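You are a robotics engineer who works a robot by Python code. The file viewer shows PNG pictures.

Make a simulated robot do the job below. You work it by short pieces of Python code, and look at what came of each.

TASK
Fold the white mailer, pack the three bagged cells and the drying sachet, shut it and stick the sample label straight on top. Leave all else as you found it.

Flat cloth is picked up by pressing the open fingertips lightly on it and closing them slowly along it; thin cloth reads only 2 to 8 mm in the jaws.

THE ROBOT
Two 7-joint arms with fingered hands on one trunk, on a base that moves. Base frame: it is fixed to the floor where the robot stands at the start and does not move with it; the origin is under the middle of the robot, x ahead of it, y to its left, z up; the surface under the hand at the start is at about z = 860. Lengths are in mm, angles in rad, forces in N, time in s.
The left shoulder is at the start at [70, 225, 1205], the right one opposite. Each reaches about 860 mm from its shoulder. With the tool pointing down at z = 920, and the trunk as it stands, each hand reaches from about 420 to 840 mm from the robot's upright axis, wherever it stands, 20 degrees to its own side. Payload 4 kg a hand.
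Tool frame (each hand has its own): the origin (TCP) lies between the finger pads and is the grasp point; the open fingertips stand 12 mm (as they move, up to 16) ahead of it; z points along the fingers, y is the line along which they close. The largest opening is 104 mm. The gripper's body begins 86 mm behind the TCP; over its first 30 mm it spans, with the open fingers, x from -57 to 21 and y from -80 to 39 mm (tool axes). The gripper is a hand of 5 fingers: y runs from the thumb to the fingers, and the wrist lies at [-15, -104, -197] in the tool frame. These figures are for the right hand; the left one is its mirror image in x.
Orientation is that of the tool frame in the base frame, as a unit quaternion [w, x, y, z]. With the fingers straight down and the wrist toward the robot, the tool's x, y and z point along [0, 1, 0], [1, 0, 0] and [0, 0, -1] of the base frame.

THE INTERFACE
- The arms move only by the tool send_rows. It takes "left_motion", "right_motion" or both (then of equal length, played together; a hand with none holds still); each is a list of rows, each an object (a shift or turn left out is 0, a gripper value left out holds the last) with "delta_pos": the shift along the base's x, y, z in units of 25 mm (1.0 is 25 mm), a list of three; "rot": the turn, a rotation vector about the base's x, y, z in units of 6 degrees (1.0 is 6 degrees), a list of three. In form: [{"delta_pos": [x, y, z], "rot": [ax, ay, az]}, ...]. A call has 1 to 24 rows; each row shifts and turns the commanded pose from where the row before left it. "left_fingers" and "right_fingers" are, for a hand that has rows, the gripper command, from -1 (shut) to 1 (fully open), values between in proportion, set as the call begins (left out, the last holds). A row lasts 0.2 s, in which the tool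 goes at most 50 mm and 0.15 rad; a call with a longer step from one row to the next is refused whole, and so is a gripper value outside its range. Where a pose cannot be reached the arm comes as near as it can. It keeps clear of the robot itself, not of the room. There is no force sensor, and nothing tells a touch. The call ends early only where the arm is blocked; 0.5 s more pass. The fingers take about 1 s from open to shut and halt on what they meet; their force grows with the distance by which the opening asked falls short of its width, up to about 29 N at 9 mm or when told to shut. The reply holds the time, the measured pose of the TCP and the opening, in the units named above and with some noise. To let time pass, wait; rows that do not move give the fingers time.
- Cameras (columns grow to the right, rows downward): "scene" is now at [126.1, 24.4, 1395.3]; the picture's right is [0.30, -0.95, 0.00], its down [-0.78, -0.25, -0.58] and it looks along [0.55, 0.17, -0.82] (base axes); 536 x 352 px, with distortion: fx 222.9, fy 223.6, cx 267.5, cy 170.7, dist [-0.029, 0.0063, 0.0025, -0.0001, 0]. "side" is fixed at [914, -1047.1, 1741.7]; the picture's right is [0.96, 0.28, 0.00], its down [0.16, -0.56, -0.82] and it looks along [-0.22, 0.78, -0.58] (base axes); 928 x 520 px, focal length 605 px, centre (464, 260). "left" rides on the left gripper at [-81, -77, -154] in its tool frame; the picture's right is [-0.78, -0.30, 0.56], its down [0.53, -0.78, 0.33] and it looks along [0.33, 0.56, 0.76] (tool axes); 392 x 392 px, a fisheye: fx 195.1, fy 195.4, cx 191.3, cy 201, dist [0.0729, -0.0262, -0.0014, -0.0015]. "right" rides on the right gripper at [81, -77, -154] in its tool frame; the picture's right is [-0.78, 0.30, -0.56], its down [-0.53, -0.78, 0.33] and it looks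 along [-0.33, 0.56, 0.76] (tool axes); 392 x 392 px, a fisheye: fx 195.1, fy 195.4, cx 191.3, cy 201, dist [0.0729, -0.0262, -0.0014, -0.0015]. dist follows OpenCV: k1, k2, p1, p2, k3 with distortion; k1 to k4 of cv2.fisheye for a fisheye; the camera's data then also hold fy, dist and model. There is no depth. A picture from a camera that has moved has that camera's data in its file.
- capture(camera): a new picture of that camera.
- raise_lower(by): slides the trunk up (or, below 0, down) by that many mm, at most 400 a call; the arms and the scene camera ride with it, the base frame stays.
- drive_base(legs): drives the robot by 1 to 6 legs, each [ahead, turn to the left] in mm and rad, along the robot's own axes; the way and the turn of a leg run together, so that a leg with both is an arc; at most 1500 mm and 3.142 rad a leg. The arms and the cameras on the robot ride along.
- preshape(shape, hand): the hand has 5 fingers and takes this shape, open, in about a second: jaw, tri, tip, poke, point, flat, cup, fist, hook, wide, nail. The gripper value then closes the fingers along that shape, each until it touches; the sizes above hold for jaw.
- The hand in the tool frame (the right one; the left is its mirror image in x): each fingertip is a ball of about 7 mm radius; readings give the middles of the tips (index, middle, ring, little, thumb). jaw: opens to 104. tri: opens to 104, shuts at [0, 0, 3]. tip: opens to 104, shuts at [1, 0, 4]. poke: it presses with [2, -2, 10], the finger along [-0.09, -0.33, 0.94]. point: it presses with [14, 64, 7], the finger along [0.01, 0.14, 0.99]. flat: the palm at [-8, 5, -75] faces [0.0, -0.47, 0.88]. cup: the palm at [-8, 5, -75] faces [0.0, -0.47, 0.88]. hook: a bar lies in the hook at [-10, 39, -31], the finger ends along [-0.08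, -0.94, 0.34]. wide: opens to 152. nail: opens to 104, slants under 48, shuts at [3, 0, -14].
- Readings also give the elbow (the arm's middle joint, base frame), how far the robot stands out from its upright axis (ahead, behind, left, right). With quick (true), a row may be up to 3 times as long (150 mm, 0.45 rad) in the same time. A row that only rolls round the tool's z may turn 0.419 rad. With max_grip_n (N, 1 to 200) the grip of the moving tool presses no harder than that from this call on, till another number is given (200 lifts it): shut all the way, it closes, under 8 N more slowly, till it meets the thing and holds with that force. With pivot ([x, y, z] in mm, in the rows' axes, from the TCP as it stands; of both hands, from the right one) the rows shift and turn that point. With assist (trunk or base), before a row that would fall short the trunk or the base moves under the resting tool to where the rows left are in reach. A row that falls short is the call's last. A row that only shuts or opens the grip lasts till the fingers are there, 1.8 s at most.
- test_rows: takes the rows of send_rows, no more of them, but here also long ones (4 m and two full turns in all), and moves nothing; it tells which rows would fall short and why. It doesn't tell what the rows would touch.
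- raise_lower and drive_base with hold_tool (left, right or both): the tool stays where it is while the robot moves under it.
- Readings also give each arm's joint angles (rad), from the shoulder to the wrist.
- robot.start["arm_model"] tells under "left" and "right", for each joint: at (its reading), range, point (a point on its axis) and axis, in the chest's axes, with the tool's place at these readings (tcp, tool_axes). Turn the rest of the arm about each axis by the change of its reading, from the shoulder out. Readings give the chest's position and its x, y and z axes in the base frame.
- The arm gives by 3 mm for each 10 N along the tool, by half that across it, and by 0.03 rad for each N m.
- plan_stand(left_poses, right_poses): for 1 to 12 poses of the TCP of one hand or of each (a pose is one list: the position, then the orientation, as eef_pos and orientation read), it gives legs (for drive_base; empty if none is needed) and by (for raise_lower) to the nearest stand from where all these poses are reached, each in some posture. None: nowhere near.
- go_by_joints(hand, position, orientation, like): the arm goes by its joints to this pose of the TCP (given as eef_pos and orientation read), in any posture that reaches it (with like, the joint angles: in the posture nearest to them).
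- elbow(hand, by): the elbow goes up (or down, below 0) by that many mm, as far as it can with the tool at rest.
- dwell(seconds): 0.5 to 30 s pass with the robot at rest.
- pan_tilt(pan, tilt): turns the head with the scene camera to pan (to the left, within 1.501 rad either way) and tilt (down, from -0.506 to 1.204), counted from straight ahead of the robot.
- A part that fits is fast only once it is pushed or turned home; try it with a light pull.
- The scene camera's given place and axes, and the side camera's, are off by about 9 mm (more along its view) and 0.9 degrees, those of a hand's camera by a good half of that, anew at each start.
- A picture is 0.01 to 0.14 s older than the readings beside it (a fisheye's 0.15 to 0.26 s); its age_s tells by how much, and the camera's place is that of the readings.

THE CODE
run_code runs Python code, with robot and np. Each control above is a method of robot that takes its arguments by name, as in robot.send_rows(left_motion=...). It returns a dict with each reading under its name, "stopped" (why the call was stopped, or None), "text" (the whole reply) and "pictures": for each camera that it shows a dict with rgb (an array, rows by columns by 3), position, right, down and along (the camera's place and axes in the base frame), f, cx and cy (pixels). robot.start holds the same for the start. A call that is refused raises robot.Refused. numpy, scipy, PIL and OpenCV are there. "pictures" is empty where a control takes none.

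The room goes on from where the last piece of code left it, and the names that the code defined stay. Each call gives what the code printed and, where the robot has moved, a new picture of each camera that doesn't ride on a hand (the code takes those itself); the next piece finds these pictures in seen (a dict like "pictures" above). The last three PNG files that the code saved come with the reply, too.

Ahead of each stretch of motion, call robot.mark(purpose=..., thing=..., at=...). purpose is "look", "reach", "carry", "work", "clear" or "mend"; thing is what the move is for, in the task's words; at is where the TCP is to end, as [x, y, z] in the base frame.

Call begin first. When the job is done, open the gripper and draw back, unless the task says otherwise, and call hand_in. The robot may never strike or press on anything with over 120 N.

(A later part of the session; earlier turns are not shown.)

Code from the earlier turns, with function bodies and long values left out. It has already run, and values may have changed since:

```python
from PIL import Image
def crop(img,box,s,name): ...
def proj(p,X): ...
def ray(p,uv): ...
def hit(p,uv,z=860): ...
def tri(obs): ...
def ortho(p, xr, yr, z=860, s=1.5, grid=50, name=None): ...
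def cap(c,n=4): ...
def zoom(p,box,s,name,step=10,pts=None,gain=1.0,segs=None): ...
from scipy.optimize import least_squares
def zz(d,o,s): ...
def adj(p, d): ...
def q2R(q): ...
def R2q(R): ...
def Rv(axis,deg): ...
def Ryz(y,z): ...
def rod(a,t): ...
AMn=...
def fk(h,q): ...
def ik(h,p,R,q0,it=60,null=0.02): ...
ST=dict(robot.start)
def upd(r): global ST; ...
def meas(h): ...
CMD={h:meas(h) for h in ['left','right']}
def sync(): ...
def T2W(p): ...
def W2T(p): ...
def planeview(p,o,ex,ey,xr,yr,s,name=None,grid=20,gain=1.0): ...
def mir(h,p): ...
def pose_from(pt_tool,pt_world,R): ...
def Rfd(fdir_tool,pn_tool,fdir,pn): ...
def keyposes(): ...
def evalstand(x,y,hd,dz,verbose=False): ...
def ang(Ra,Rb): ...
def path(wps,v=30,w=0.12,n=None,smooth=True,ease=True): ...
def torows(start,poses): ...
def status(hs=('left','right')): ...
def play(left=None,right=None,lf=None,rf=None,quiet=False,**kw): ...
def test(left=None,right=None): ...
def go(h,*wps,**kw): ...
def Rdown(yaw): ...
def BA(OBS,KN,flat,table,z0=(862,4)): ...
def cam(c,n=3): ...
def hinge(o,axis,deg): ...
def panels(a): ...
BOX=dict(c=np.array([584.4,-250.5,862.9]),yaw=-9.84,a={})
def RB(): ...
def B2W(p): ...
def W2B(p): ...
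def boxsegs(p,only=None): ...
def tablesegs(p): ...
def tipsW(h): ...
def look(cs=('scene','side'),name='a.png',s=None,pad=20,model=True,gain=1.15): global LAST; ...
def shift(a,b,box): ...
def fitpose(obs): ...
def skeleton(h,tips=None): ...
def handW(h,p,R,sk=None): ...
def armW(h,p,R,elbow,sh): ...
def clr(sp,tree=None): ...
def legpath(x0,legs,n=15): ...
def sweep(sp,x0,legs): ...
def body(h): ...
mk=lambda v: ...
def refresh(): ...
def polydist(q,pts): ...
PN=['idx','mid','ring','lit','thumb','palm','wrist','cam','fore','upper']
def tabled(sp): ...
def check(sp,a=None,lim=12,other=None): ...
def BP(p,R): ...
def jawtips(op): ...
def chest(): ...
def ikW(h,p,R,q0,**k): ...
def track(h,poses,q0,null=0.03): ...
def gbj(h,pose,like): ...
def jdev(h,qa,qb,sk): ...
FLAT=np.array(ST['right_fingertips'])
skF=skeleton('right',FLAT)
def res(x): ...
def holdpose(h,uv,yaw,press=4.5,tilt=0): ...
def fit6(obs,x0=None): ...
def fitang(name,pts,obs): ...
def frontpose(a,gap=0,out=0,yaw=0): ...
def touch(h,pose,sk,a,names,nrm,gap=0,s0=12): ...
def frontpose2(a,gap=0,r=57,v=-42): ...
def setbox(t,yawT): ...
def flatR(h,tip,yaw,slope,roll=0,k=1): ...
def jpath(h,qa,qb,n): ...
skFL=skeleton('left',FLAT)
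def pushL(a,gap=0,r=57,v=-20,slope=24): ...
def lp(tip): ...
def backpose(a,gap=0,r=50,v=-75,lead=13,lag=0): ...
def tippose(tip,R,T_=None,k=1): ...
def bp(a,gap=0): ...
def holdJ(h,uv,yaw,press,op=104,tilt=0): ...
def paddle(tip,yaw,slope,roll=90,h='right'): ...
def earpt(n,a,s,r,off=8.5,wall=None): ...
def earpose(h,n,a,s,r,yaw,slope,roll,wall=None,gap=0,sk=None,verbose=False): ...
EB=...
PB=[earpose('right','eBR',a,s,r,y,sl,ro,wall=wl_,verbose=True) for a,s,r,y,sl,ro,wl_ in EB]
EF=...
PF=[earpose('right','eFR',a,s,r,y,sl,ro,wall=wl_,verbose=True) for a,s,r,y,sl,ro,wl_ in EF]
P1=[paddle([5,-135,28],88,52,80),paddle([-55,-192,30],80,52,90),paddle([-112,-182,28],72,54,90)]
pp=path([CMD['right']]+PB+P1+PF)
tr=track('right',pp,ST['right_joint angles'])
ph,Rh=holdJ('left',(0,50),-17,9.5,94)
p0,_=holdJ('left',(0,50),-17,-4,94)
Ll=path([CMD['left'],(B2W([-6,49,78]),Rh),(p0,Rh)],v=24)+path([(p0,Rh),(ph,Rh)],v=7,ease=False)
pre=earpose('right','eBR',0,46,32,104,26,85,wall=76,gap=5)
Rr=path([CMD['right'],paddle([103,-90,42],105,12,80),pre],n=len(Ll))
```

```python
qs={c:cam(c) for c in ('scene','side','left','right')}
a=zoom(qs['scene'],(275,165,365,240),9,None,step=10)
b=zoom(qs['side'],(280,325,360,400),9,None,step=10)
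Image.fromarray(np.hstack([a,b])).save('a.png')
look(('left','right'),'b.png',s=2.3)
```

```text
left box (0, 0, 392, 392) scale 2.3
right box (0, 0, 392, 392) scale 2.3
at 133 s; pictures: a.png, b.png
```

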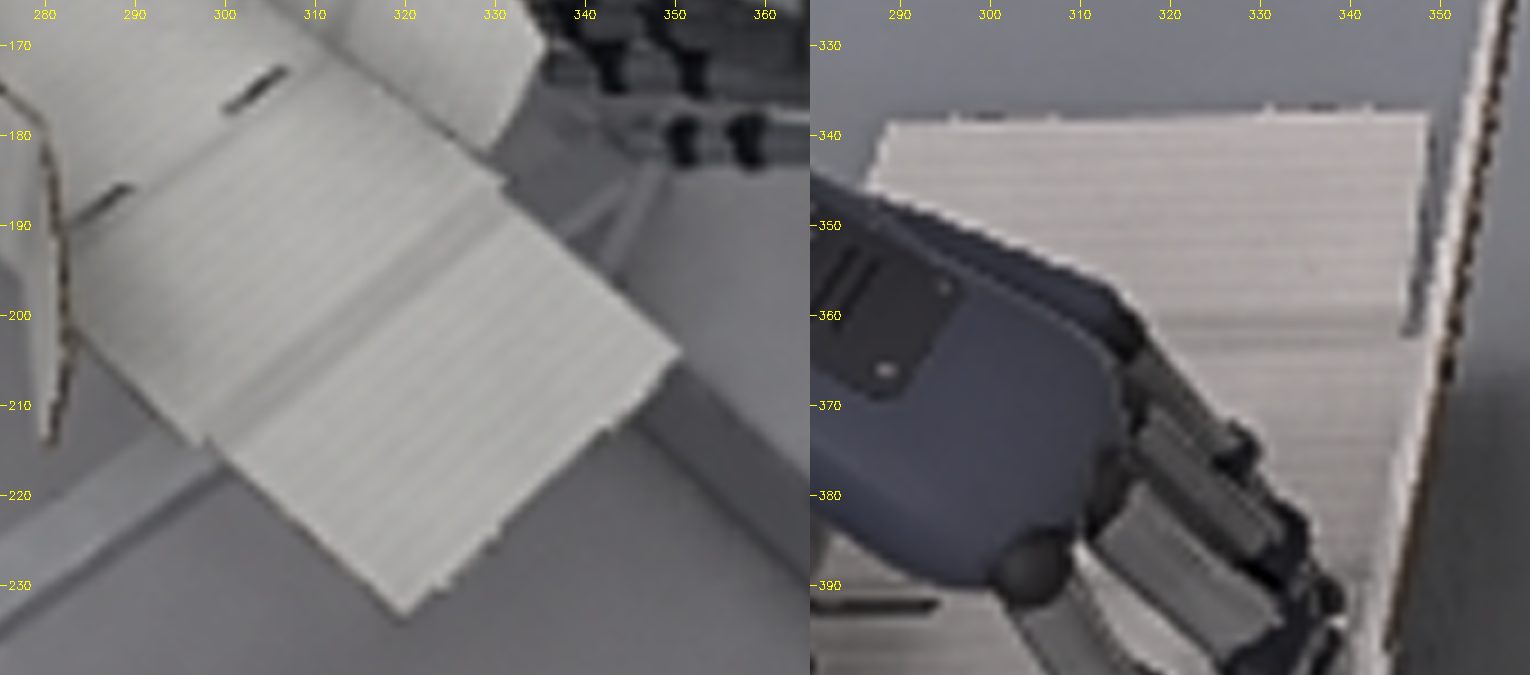

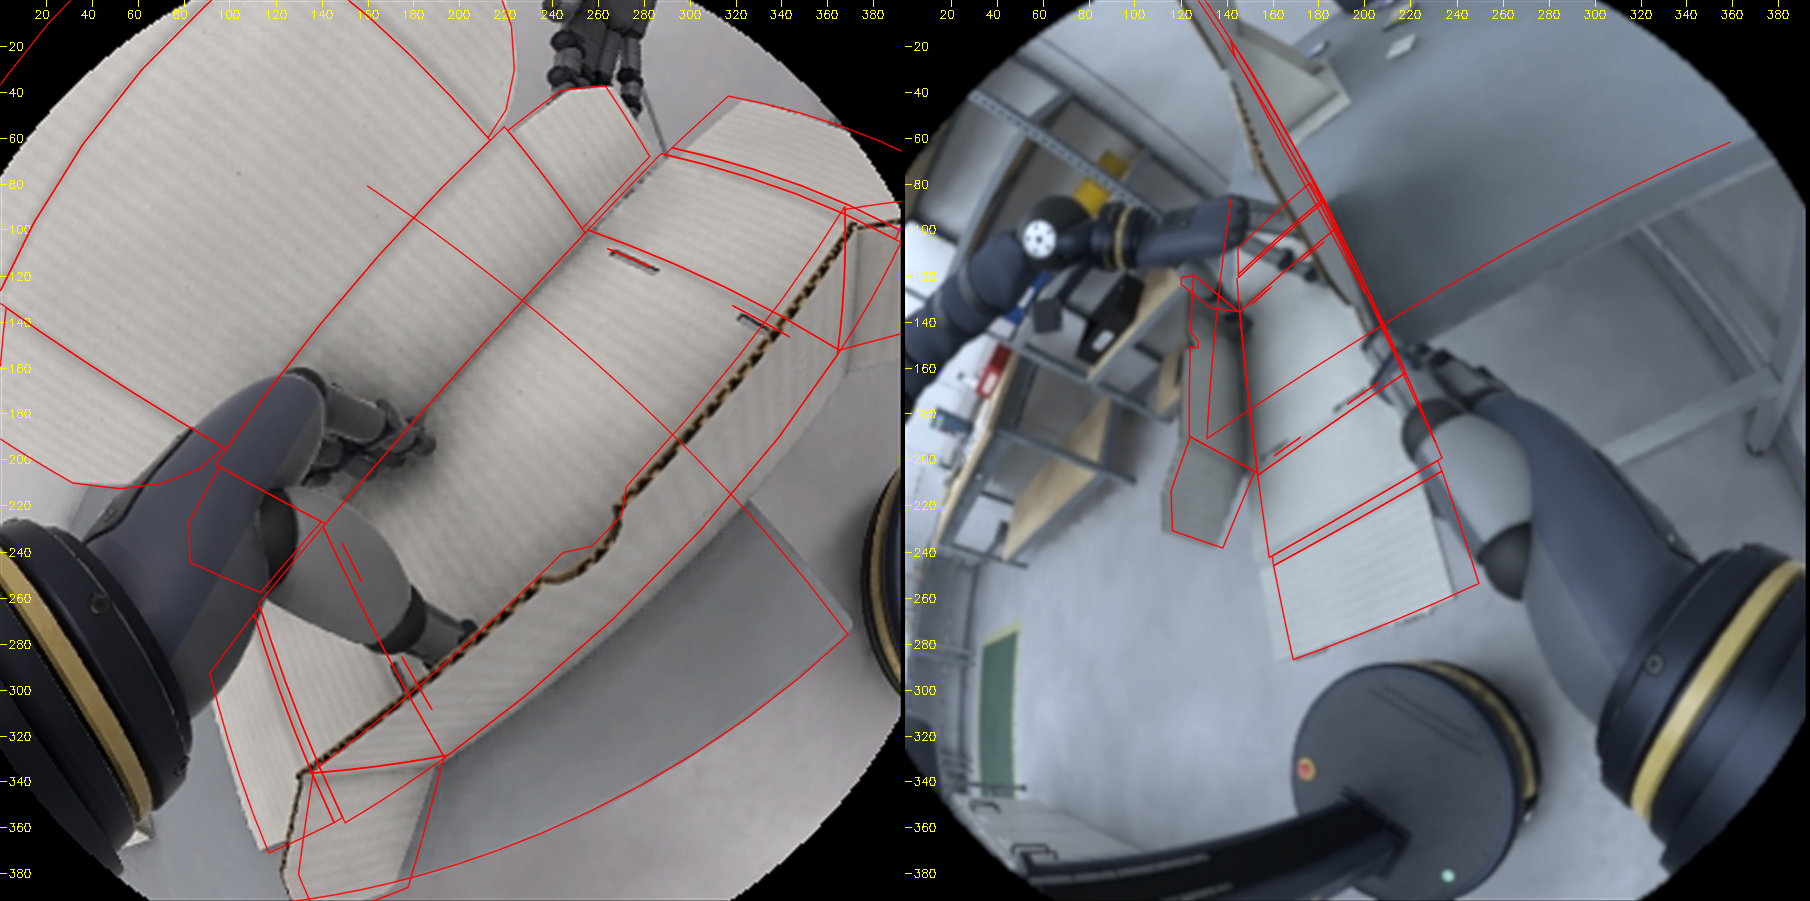

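```python
import cv2
from scipy.ndimage import map_coordinates
FREE={'front':[1,2,3,4,5],'tuck':[0,1,2,3,4,5,6]}
for n_ in 'LR':
    FREE.update({'eF'+n_:[0,1,2,3],'eB'+n_:[0,1,2,3],'d'+n_:[0,1,2,3,4,5],'o'+n_:[0,2],'i'+n_:[0,1,2]})
def armspheres():
    out=[]
    for h in ('left','right'):
        p,R=meas(h); b=handW(h,p,R,skeleton(h))[:,:4].copy(); b[:,3]+=5; out.append(b)
        wr=p+R@np.array([-15 if h=='right' else 15,-104,-197.]); el=np.array(ST[h+'_elbow'],float)
        out.append(np.array([[*(wr+(el-wr)*k),52] for k in np.linspace(0,1,12)]))
    return np.vstack(out)
def visible(q,PW,Pn,own,sph):
    c=np.array(q['position'],float); d=PW-c; L=np.linalg.norm(d,axis=1); e=d/L[:,None]; ok=np.ones(len(PW),bool)
    t=(sph[None,:,:3]-c)@np.ones(3)*0
    tt=e@(sph[:,:3]-c).T; dd=np.sum((sph[:,:3]-c)**2,1)[None]-tt**2
    near=np.linalg.norm(sph[:,:3]-c,axis=1)>sph[:,3]+12
    ok&=~((dd<sph[:,3]**2)&(tt>0)&(tt<L[:,None]+sph[:,3])&near[None]).any(1)
    for n,P in Pn.items():
        if n.startswith('slot'): continue
        W=B2W(P); a=W[1]-W[0]; a/=np.linalg.norm(a); nn=np.cross(a,W[-1]-W[0]); nn/=np.linalg.norm(nn); b=np.cross(nn,a)
        den=e@nn; t=((W[0]-c)@nn)/np.where(abs(den)<1e-6,1e-6,den); X=c+e*t[:,None]
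        poly=np.c_[(W-W[0])@a,(W-W[0])@b].astype(np.float32); xy=np.c_[(X-W[0])@a,(X-W[0])@b]
        for i in np.where(ok&(t>0)&(t<L-3)&(own!=n))[0]:
            if cv2.pointPolygonTest(poly,(float(xy[i,0]),float(xy[i,1])),True)>-4: ok[i]=False
    return ok
def autofit(names=('x','y','yaw'),cs=('scene','side','left','right'),qs=None,use=None,rng=(7,5,3,2),apply=True,wt=None):
    qs=qs or {c:cam(c) for c in cs}; sph=armspheres(); keep=(BOX['c'].copy(),BOX['yaw'],dict(BOX['a']))
    def setx(x):
        for k,v in zip(names,x):
            if k in 'xyz': BOX['c']['xyz'.index(k)]=v
            elif k=='yaw': BOX['yaw']=v
            else: BOX['a'][k]=float(v)
    x=np.array([BOX['c']['xyz'.index(k)] if k in 'xyz' else BOX['yaw'] if k=='yaw' else BOX['a'].get(k,0.) for k in names],float)+1e-4
    Pn=panels(BOX['a']); S=[]
    for n,es in FREE.items():
        if use is not None and n not in use: continue
        for i in es:
            L=np.linalg.norm(Pn[n][i+1]-Pn[n][i]); m=int(L/7)
            S+=[(n,i,(j+0.5)/m) for j in range(m) if 3<L*(j+0.5)/m<L-3]
    own=np.array([s[0] for s in S])
    def pts(dk=0):
        P=panels(BOX['a']); return B2W(np.array([P[n][i]+(P[n][i+1]-P[n][i])*(k+dk) for n,i,k in S]))
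    G={c:cv2.GaussianBlur(qs[c]['rgb'].astype(np.float32).mean(2),(0,0),0.7) for c in cs}
    for r in rng:
        setx(x); PW=pts(); PW2=pts(0.01); D=[]
        for c in cs:
            q=qs[c]; uv=proj(q,PW); tg=proj(q,PW2)-uv; tg/=np.linalg.norm(tg,axis=1)[:,None]+1e-9; nr=tg[:,::-1]*[1,-1]; H,Wd=G[c].shape
            ok=visible(q,PW,panels(BOX['a']),own,sph)&np.isfinite(uv).all(1)&(uv[:,0]>4)&(uv[:,0]<Wd-5)&(uv[:,1]>4)&(uv[:,1]<H-5)
            if c in ('left','right'): ok&=np.linalg.norm(uv-[191,201],axis=1)<205
            idx=np.where(ok)[0]
            if not len(idx): continue
            rr=r*(1.5 if c in ('left','right') else 0.8); s=np.arange(-rr-1,rr+1.01,0.25); X=uv[idx,None]+nr[idx,None]*s[None,:,None]
            pr=map_coordinates(G[c],[X[...,1],X[...,0]],order=1); g=np.abs(pr[:,8:]-pr[:,:-8]); sc=s[4:-4]
            j=(np.minimum(g,25)*np.exp(-(sc/(rr*1.2))**2)+g*0.05).argmax(1); good=g[np.arange(len(j)),j]>7
            dist=np.linalg.norm(PW[idx]-q['position'],axis=1); mmpx=dist/q['f']
            w=mmpx/np.hypot(0.5*mmpx,2.0)*(wt or {}).get(c,1)
            D.append((c,idx[good],(uv[idx]+nr[idx]*sc[j,None])[good],nr[idx][good],w[good]))
        x0=x.copy()
        def res(x):
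            setx(x); P=pts(); return np.concatenate([((proj(qs[c],P[i])-m)*n).sum(1)*w for c,i,m,n,w in D if len(i)]+[(x-x0)*0.05])
        s_=least_squares(res,x,loss='cauchy',f_scale=1.0,x_scale=1.0,diff_step=None,max_nfev=12); x=s_.x
    setx(x); sd=np.sqrt(np.diag(np.linalg.inv(s_.jac.T@s_.jac)))
    print('n',{d[0]:len(d[1]) for d in D},'med',np.median(abs(s_.fun)).round(2),'T',W2T(BOX['c']).round(1),'yawT',round(BOX['yaw']-12.57,2),{k:(round(v,1),round(e,1)) for k,v,e in zip(names,x,sd) if k not in ('x','y','yaw')})
    if not apply: BOX['c'][:],BOX['yaw'],BOX['a']=keep
    return qs
x=fitpose([(qs['scene'],{'iRF':(319.8,233.5),'iRB':(350.7,204),'sRB':(303.4,175)}),(qs['side'],{'iLB':(348.7,337.4),'iLF':(288.8,338.6)})]); BOX['c'][:2]=x[:2]; BOX['yaw']=x[2]
qs=autofit(('x','y','yaw','front','back','eFR','eFL','eBR'),qs=qs)
look(('scene','right'),'a.png')
```

```text
rms 0.73 T [123.4  48.4   0. ] yawT 5.02
n {'scene': 257, 'side': 233, 'left': 107, 'right': 173} med 0.18 T [122.8  47.  861.5] yawT 4.94 {'front': (np.float64(94.9), np.float64(0.3)), 'back': (np.float64(75.3), np.float64(0.1)), 'eFR': (np.float64(-38.6), np.float64(0.6)), 'eFL': (np.float64(-35.6), np.float64(0.7)), 'eBR': (np.float64(0.0), np.float64(0.6))}
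scene box (189, 35, 370, 253) scale 3.67
right box (0, 0, 392, 392) scale 2.041
at 133 s; pictures: a.png
```

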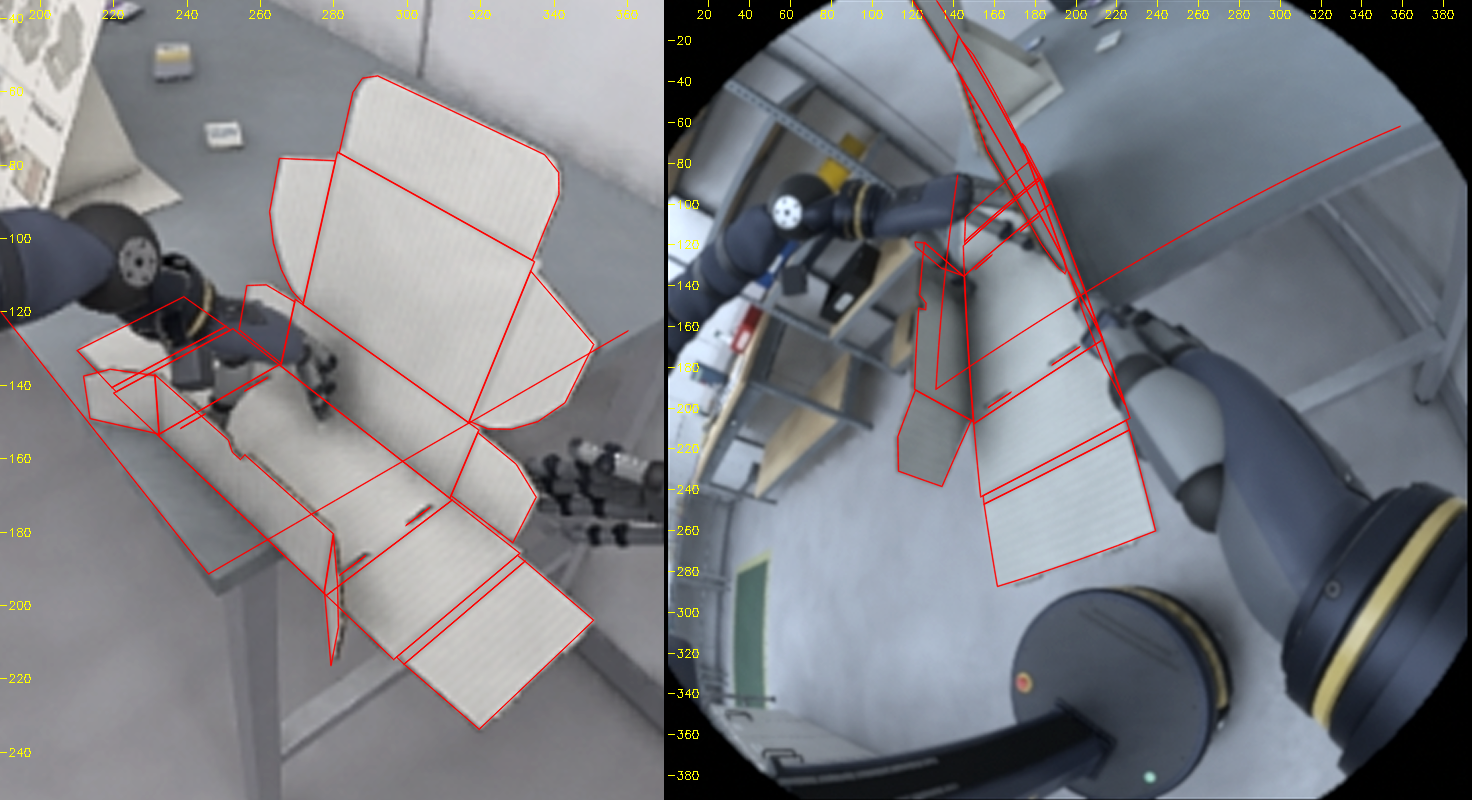

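```python
def leftW(): return handW('left',*meas('left'),skeleton('left'))
def rightW(): return handW('right',*meas('right'),skeleton('right'))
def pathcheck(h,pp,sk,skip=(),lim=2,a=None,other=None):
    bad=[]
    for i,P in enumerate(pp):
        c=[s for s in check(handW(h,*P,sk),a,lim=lim,other=other) if s.split(':')[0] not in skip and not (s.startswith('OTHER') and float(s.split()[-1])>12)]
        if c: bad.append((i,c))
    print('pathcheck',len(pp),bad); return not bad
EB=[(0,46,32,104,26,85,76),(30,48,29,100,33,85,78),(60,48,20,96,43,80,78),(90,47,14,92,50,72,76),(120,45,14,90,50,66,73),(150,42,15,90,50,62,69)]
PB=[earpose('right','eBR',a,s,r,y,sl,ro,wall=wl_) for a,s,r,y,sl,ro,wl_ in EB]
pp=path([CMD['right']]+PB,v=15,w=0.11)
if pathcheck('right',pp,skF,skip=('eBR',),other=leftW()):
    robot.mark(purpose='work',thing='back right ear of the mailer',at=list(map(float,pp[-1][0])))
    play(right=pp)
    BOX['a'].update(eBR=145,back=72)
    autofit(('x','y','yaw','back'),use=('tuck','dL','dR','iR','iL','oR','oL'))
    look(('scene','side'),'a.png')
    look(('left','right'),'b.png',s=2)
```

```text
pathcheck 13 []
["right joints allow a turn about the tool's z of: [2.793, -3.316]"]
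t 136.3 rows 13
right T [108.3 -99.6 924.2] err [-1.7 -0.8 -0.1] rot [ 0.1  0.3 -0. ] gap 95.6 elbowT [ 220. -487.  987.] q [ 0.58  0.62 -0.58  1.9   1.14 -1.43  1.02]
n {'scene': 127, 'side': 134, 'left': 45, 'right': 58} med 0.19 T [123.1  48.2 861.5] yawT 5.11 {'back': (np.float64(71.9), np.float64(0.1))}
scene box (189, 35, 372, 253) scale 3.67
side box (178, 273, 391, 520) scale 3.239
left box (0, 0, 392, 392) scale 2
right box (0, 0, 392, 392) scale 2
at 137 s; pictures: scene, side, a.png, b.png
```

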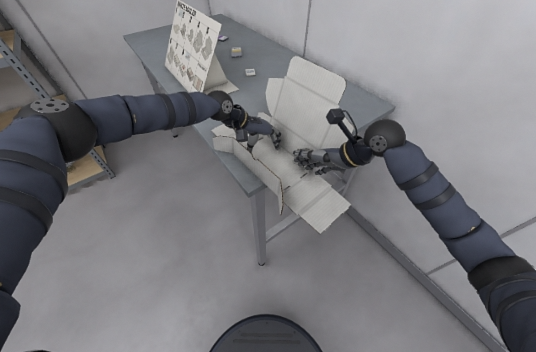

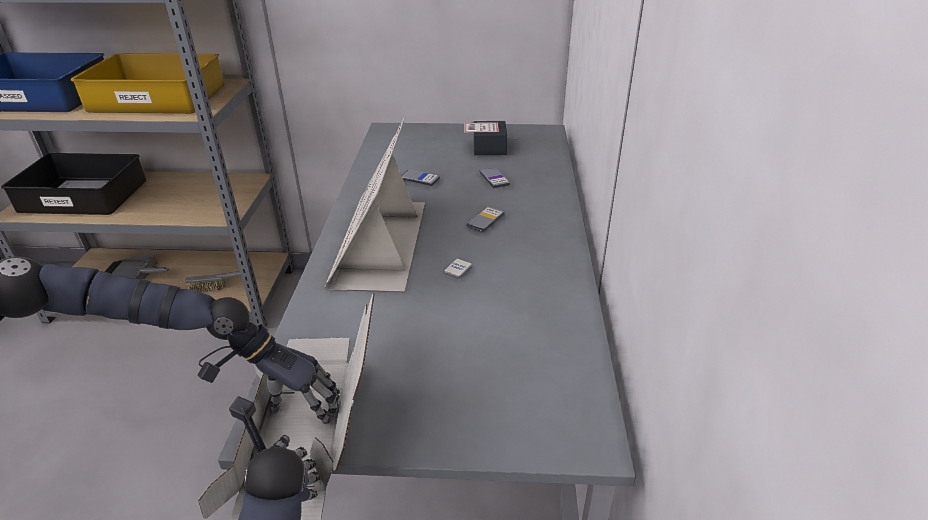

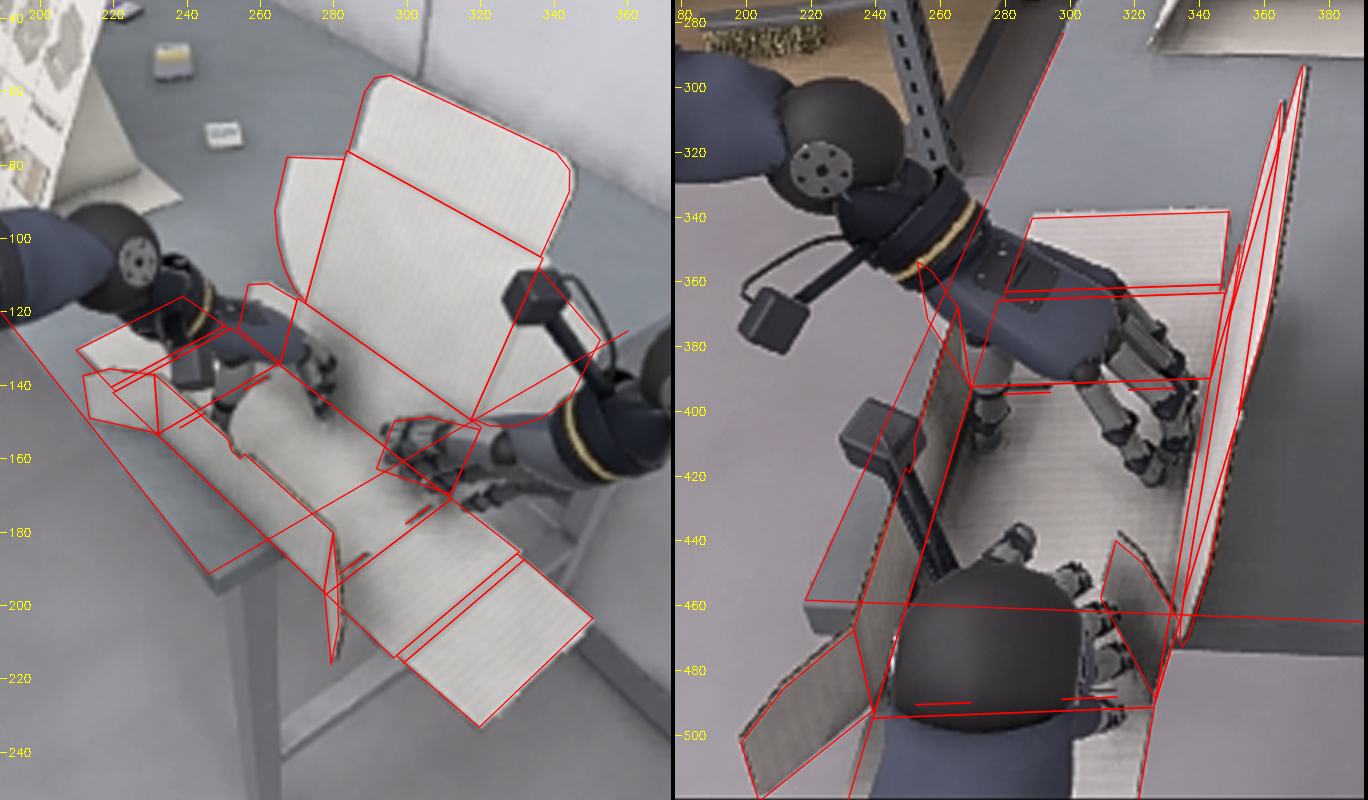

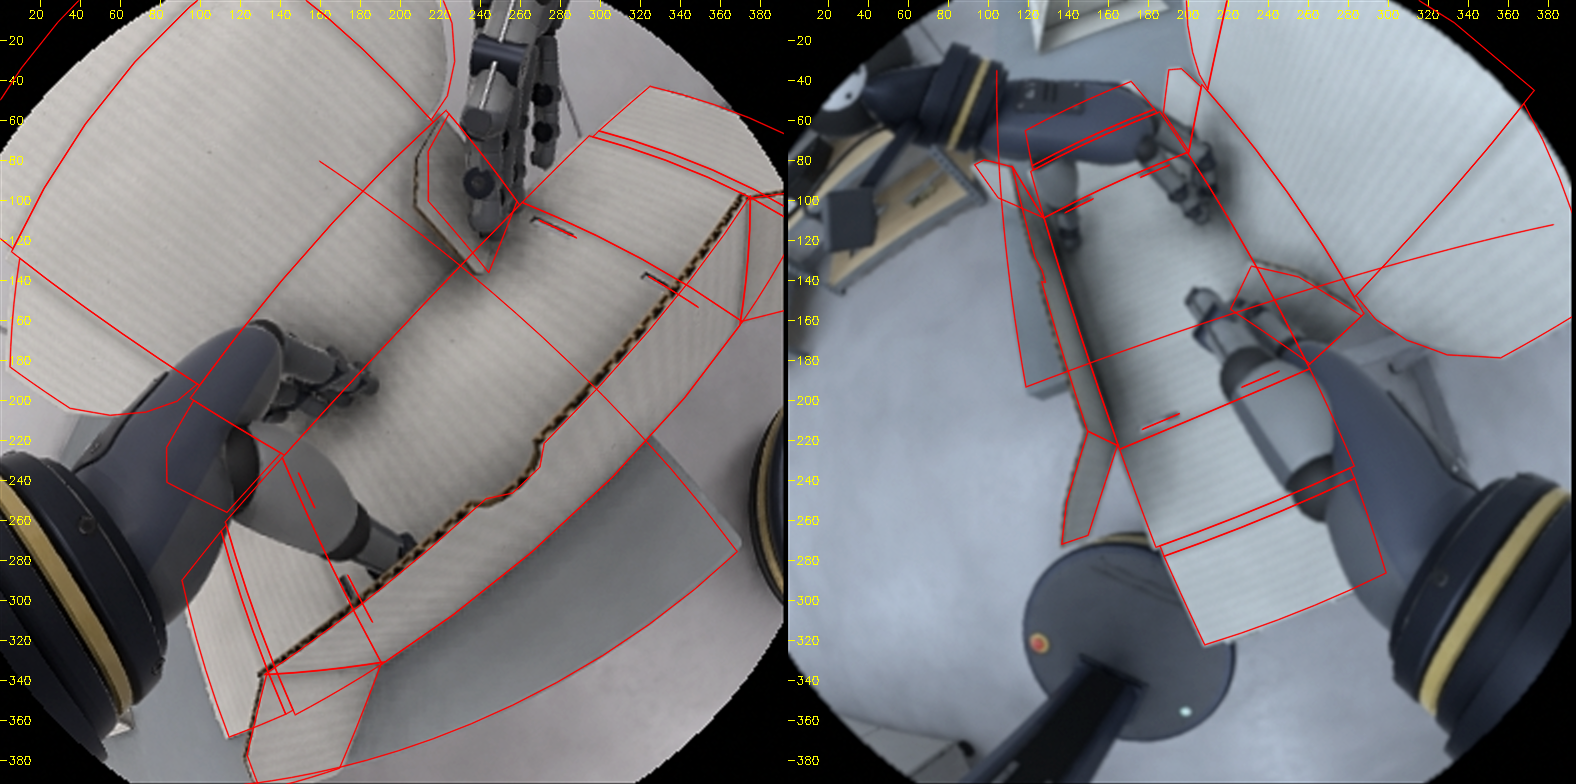

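```python
autofit(('eBR',),use=('eBR',))
P163=earpose('right','eBR',164,42,15,90,50,62,wall=68,verbose=True)
EF=[(-38,36,24,70,64,90,95),(0,44,24,74,60,90,96),(40,46,25,80,56,90,96),(80,44,25,86,55,95,95),(115,42,24,90,55,105,93),(145,38,24,92,55,115,91),(165,40,26,100,55,118,88)]
PF=[earpose('right','eFR',a,s,r,y,sl,ro,wall=wl_,verbose=True) for a,s,r,y,sl,ro,wl_ in EF]
preF=earpose('right','eFR',-38,36,24,70,64,90,wall=95,gap=6); tipF=W2B(preF[0]+preF[1]@FLAT[1]); print(tipF)
out=path([P163,paddle([32,-88,30],90,52,66),paddle([5,-122,52],86,56,76),paddle([-45,-128,88],78,62,86),paddle([-100,-124,90],72,64,90),paddle(tipF+[-3,1,35],70,64,90),preF],v=30,w=0.12)
pathcheck('right',out,skF,a=dict(eBR=85,back=75),lim=4,other=leftW())
pf=path([preF]+PF,v=15,w=0.11); pathcheck('right',pf,skF,a=dict(eBR=85,back=75),skip=('eFR',),lim=3,other=leftW())
tr=track('right',out+pf,ST['right_joint angles']); print([(round(t[1]),round(t[4],2)) for t in tr])
test(right=[P163]+out+pf)
```

```text
n {'scene': 4, 'side': 13, 'left': 17, 'right': 11} med 0.28 T [123.1  48.2 861.5] yawT 5.11 {'eBR': (np.float64(151.2), np.float64(0.6))}
eBR 164 contact ring [ 63. -91.  17.] ['base:ring 8.8', 'back:ring 5.3', 'eBR:ring -0.0']
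eFR -38 contact ring [-116. -159.   56.] ['eFR:ring -0.0']
eFR 0 contact idx [ -75. -137.   45.] ['eFR:idx -0.0']
eFR 40 contact idx [ -51. -140.   45.] ['eFR:idx 0.0']
eFR 80 contact idx [ -28. -124.   43.] ['eFR:idx 0.0', 'oR:ring 8.2']
eFR 115 contact idx [-19. -95.  43.] ['eFR:idx -0.0', 'oR:ring 8.7']
eFR 145 contact idx [-33. -70.  45.] ['eFR:idx 0.0']
eFR 165 contact ring [-59. -93.  23.] ['front:ring 4.4', 'eFR:ring 0.0']
[-112.352 -120.113   27.709]
pathcheck 11 [(0, ['eBR:mid -9.1']), (1, ['eBR:mid -8.3']), (2, ['eBR:mid -4.4'])]
pathcheck 15 [(14, ['front:ring 1.5'])]
[(0, np.float64(0.56)), (0, np.float64(0.51)), (0, np.float64(0.42)), (0, np.float64(0.36)), (0, np.float64(0.32)), (0, np.float64(0.29)), (0, np.float64(0.24)), (0, np.float64(0.2)), (0, np.float64(0.22)), (0, np.float64(0.26)), (0, np.float64(0.27)), (0, np.float64(0.26)), (0, np.float64(0.23)), (0, np.float64(0.19)), (0, np.float64(0.16)), (0, np.float64(0.16)), (0, np.float64(0.16)), (0, np.float64(0.19)), (0, np.float64(0.25)), (0, np.float64(0.3)), (0, np.float64(0.34)), (0, np.float64(0.39)), (0, np.float64(0.42)), (0, np.float64(0.44)), (0, np.float64(0.47)), (0, np.float64(0.5))]
every row is in reach
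right fingertips at the last pose, as now bent (base frame): [[398.0, -540.0, 909.0], [396.0, -553.0, 888.0], [396.0, -576.0, 885.0], [393.0, -610.0, 896.0], [408.0, -538.0, 963.0]]
at 137 s; pictures: scene, side
```

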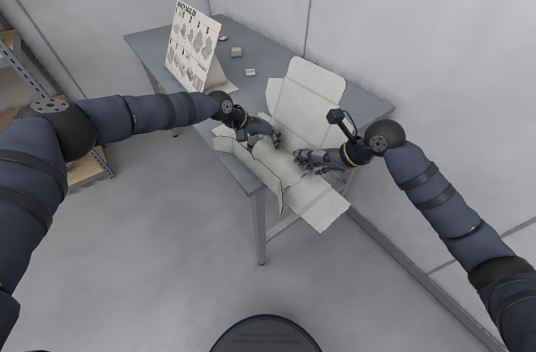

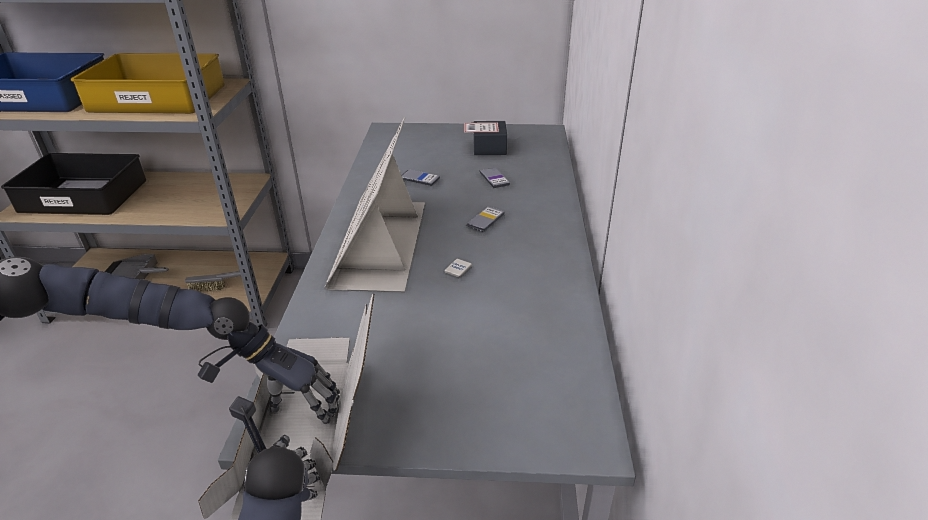

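```python
robot.mark(purpose='work',thing='back right ear of the mailer',at=list(map(float,P163[0])))
play(right=[P163]*3,quiet=True)
BOX['a']['eBR']=158
autofit(('back','eBR'),use=('eBR','tuck','dL','dR'))
robot.mark(purpose='reach',thing='front right ear of the mailer',at=list(map(float,preF[0])))
play(right=out,quiet=True)
BOX['a'].update(eBR=84,back=75)
autofit(('x','y','yaw','back','eBR','front','eFR'))
look(('scene','side'),'a.png')
look(('left','right'),'b.png',s=2)
```

```text
["right joints allow a turn about the tool's z of: [2.793, -2.618]"]
n {'scene': 43, 'side': 58, 'left': 21, 'right': 27} med 0.73 T [123.1  48.2 861.5] yawT 5.11 {'back': (np.float64(71.9), np.float64(0.1)), 'eBR': (np.float64(171.3), np.float64(0.8))}
["right joints allow a turn about the tool's z of: [0.698, -6.283]"]
n {'scene': 98, 'side': 189, 'left': 94, 'right': 103} med 0.29 T [123.3  50.3 861.5] yawT 4.94 {'back': (np.float64(72.7), np.float64(0.2)), 'eBR': (np.float64(84.1), np.float64(0.6)), 'front': (np.float64(94.4), np.float64(0.3)), 'eFR': (np.float64(-38.2), np.float64(0.9))}
scene box (189, 35, 371, 252) scale 3.687
side box (178, 272, 389, 520) scale 3.226
left box (0, 0, 392, 392) scale 2
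right box (0, 0, 392, 392) scale 2
at 141 s; pictures: scene, side, a.png, b.png
```

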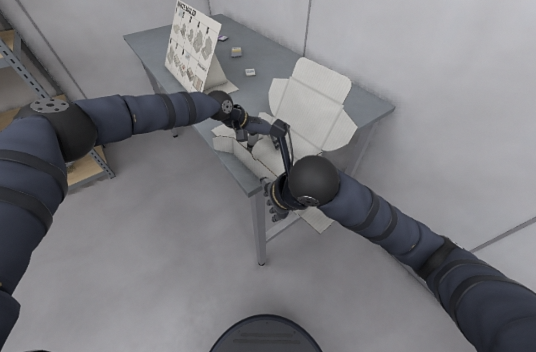

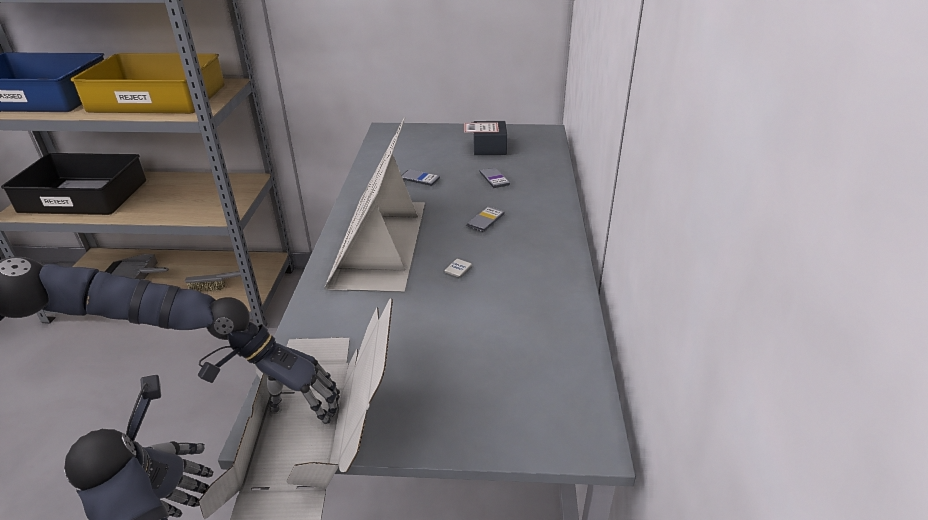

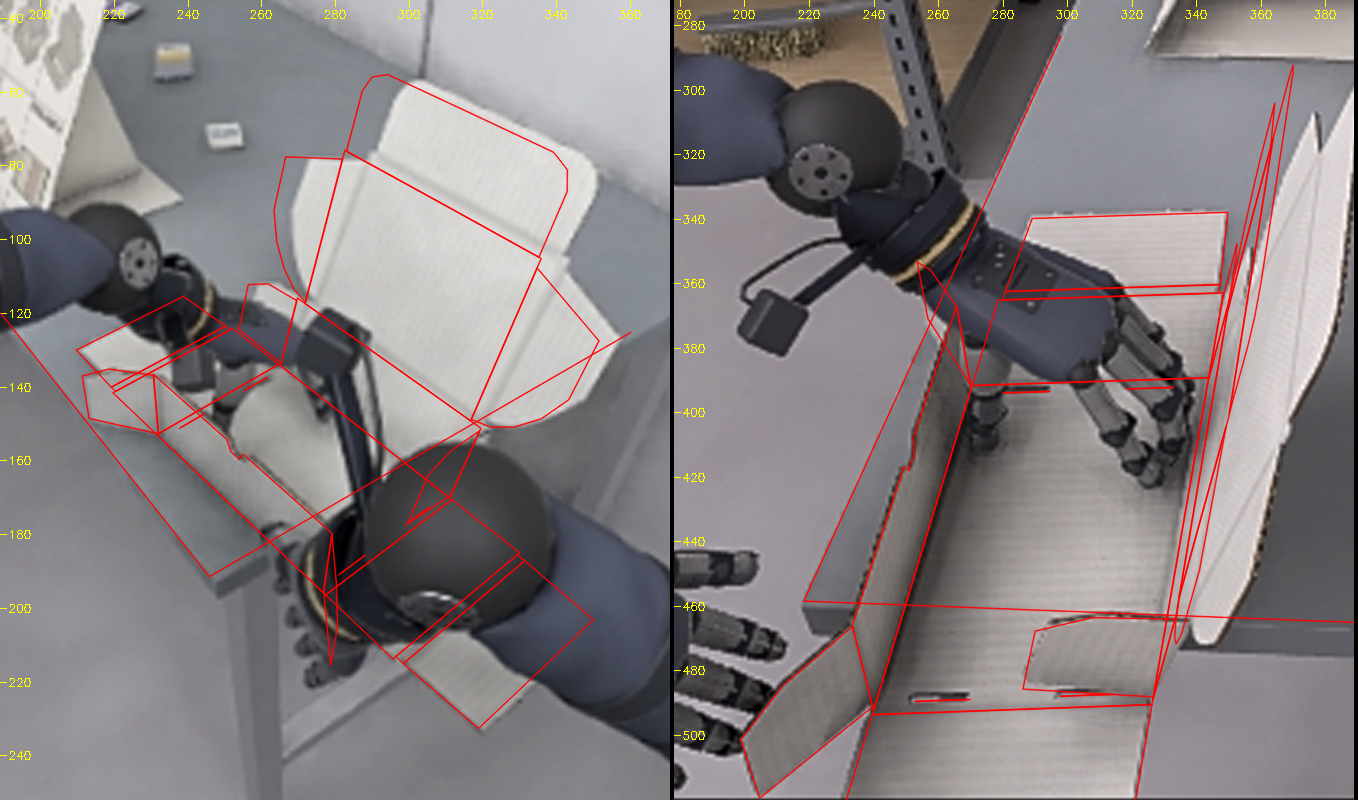

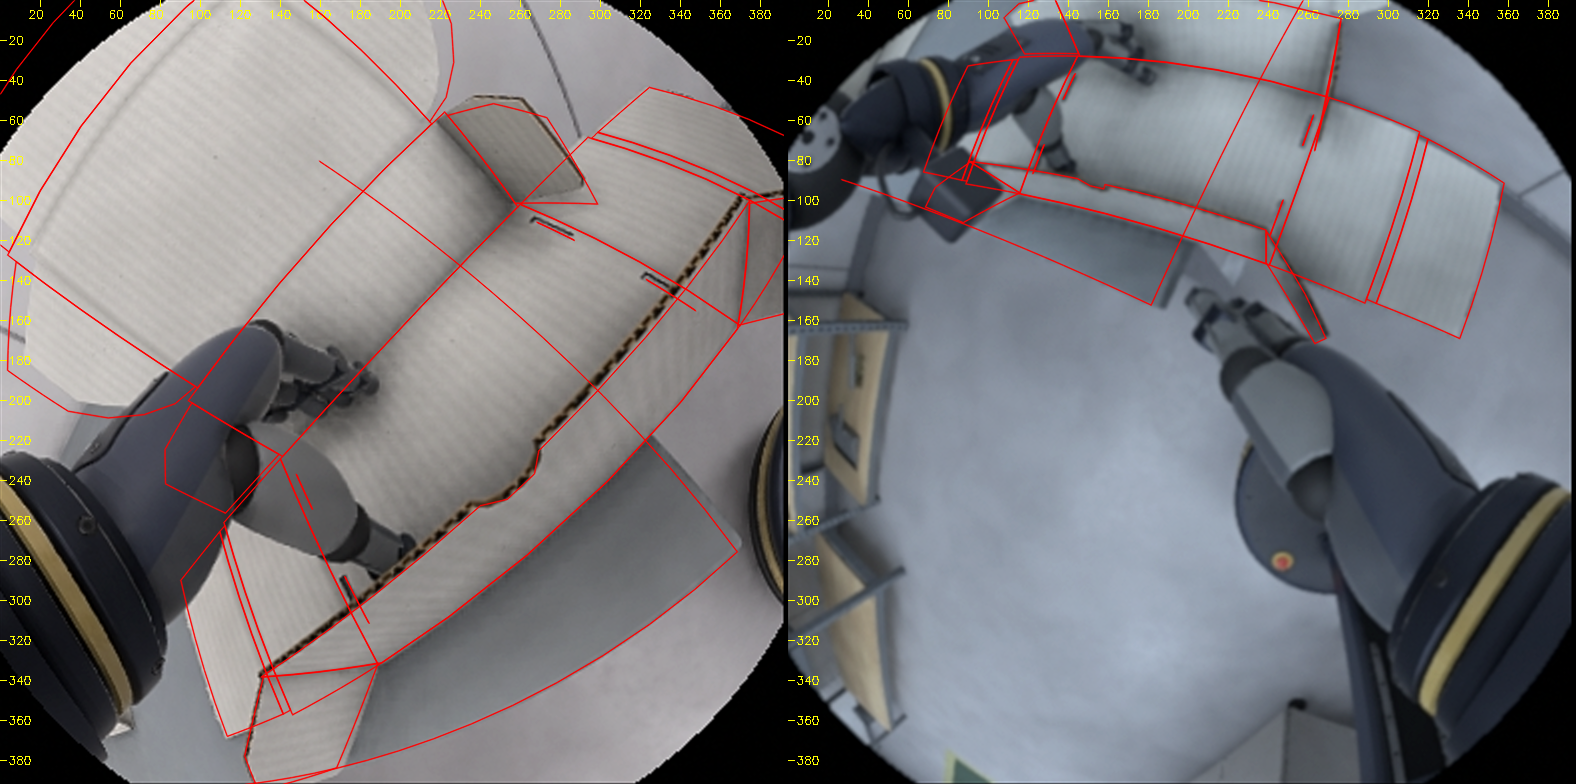

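```python
BOX['a'].update(back=65,eBR=90)
autofit(('x','y','yaw','back','lid','eBR','front','eFR'))
PF=[earpose('right','eFR',a,s,r,y,sl,ro,wall=wl_) for a,s,r,y,sl,ro,wl_ in [(-38,36,24,70,64,90,95),(0,44,24,74,60,90,95),(40,46,25,80,56,90,94),(80,44,25,86,55,95,93),(115,42,24,90,55,105,91),(150,40,24,94,55,116,87)]]
pf=path([CMD['right']]+PF,v=16,w=0.11)
if pathcheck('right',pf,skF,skip=('eFR',),lim=2,other=leftW()):
    robot.mark(purpose='work',thing='front right ear of the mailer',at=list(map(float,pf[-1][0])))
    play(right=pf)
    BOX['a'].update(eFR=150,front=88)
    autofit(('front','eFL','eFR'),use=('front','eFL','eFR'))
    look(('scene','side'),'a.png')
    look(('left','right'),'b.png',s=2)
```

```text
n {'scene': 151, 'side': 238, 'left': 124, 'right': 100} med 0.18 T [123.   50.4 861.5] yawT 4.91 {'back': (np.float64(65.0), np.float64(0.4)), 'lid': (np.float64(0.1), np.float64(0.5)), 'eBR': (np.float64(84.1), np.float64(0.5)), 'front': (np.float64(94.7), np.float64(0.3)), 'eFR': (np.float64(-37.6), np.float64(0.8))}
pathcheck 13 []
["right joints allow a turn about the tool's z of: [1.396, -6.283]"]
t 144.0 rows 13
right T [ 24.6 -47.5 972.5] err [ 4.1 -0.9 -0.1] rot [-0.3 -0.6 -0.5] gap 0.1 elbowT [ 211. -462.  982.] q [ 0.61  0.56 -0.75  2.07  1.02 -1.27  2.17]
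n {'scene': 61, 'side': 3, 'left': 46, 'right': 42} med 0.47 T [123.   50.4 861.5] yawT 4.91 {'front': (np.float64(88.3), np.float64(0.3)), 'eFL': (np.float64(-44.9), np.float64(0.7)), 'eFR': (np.float64(148.6), np.float64(0.7))}
scene box (188, 36, 375, 252) scale 3.704
side box (195, 277, 410, 520) scale 3.292
left box (0, 0, 392, 392) scale 2
right box (0, 0, 392, 392) scale 2
at 144 s; pictures: scene, side, a.png, b.png
```

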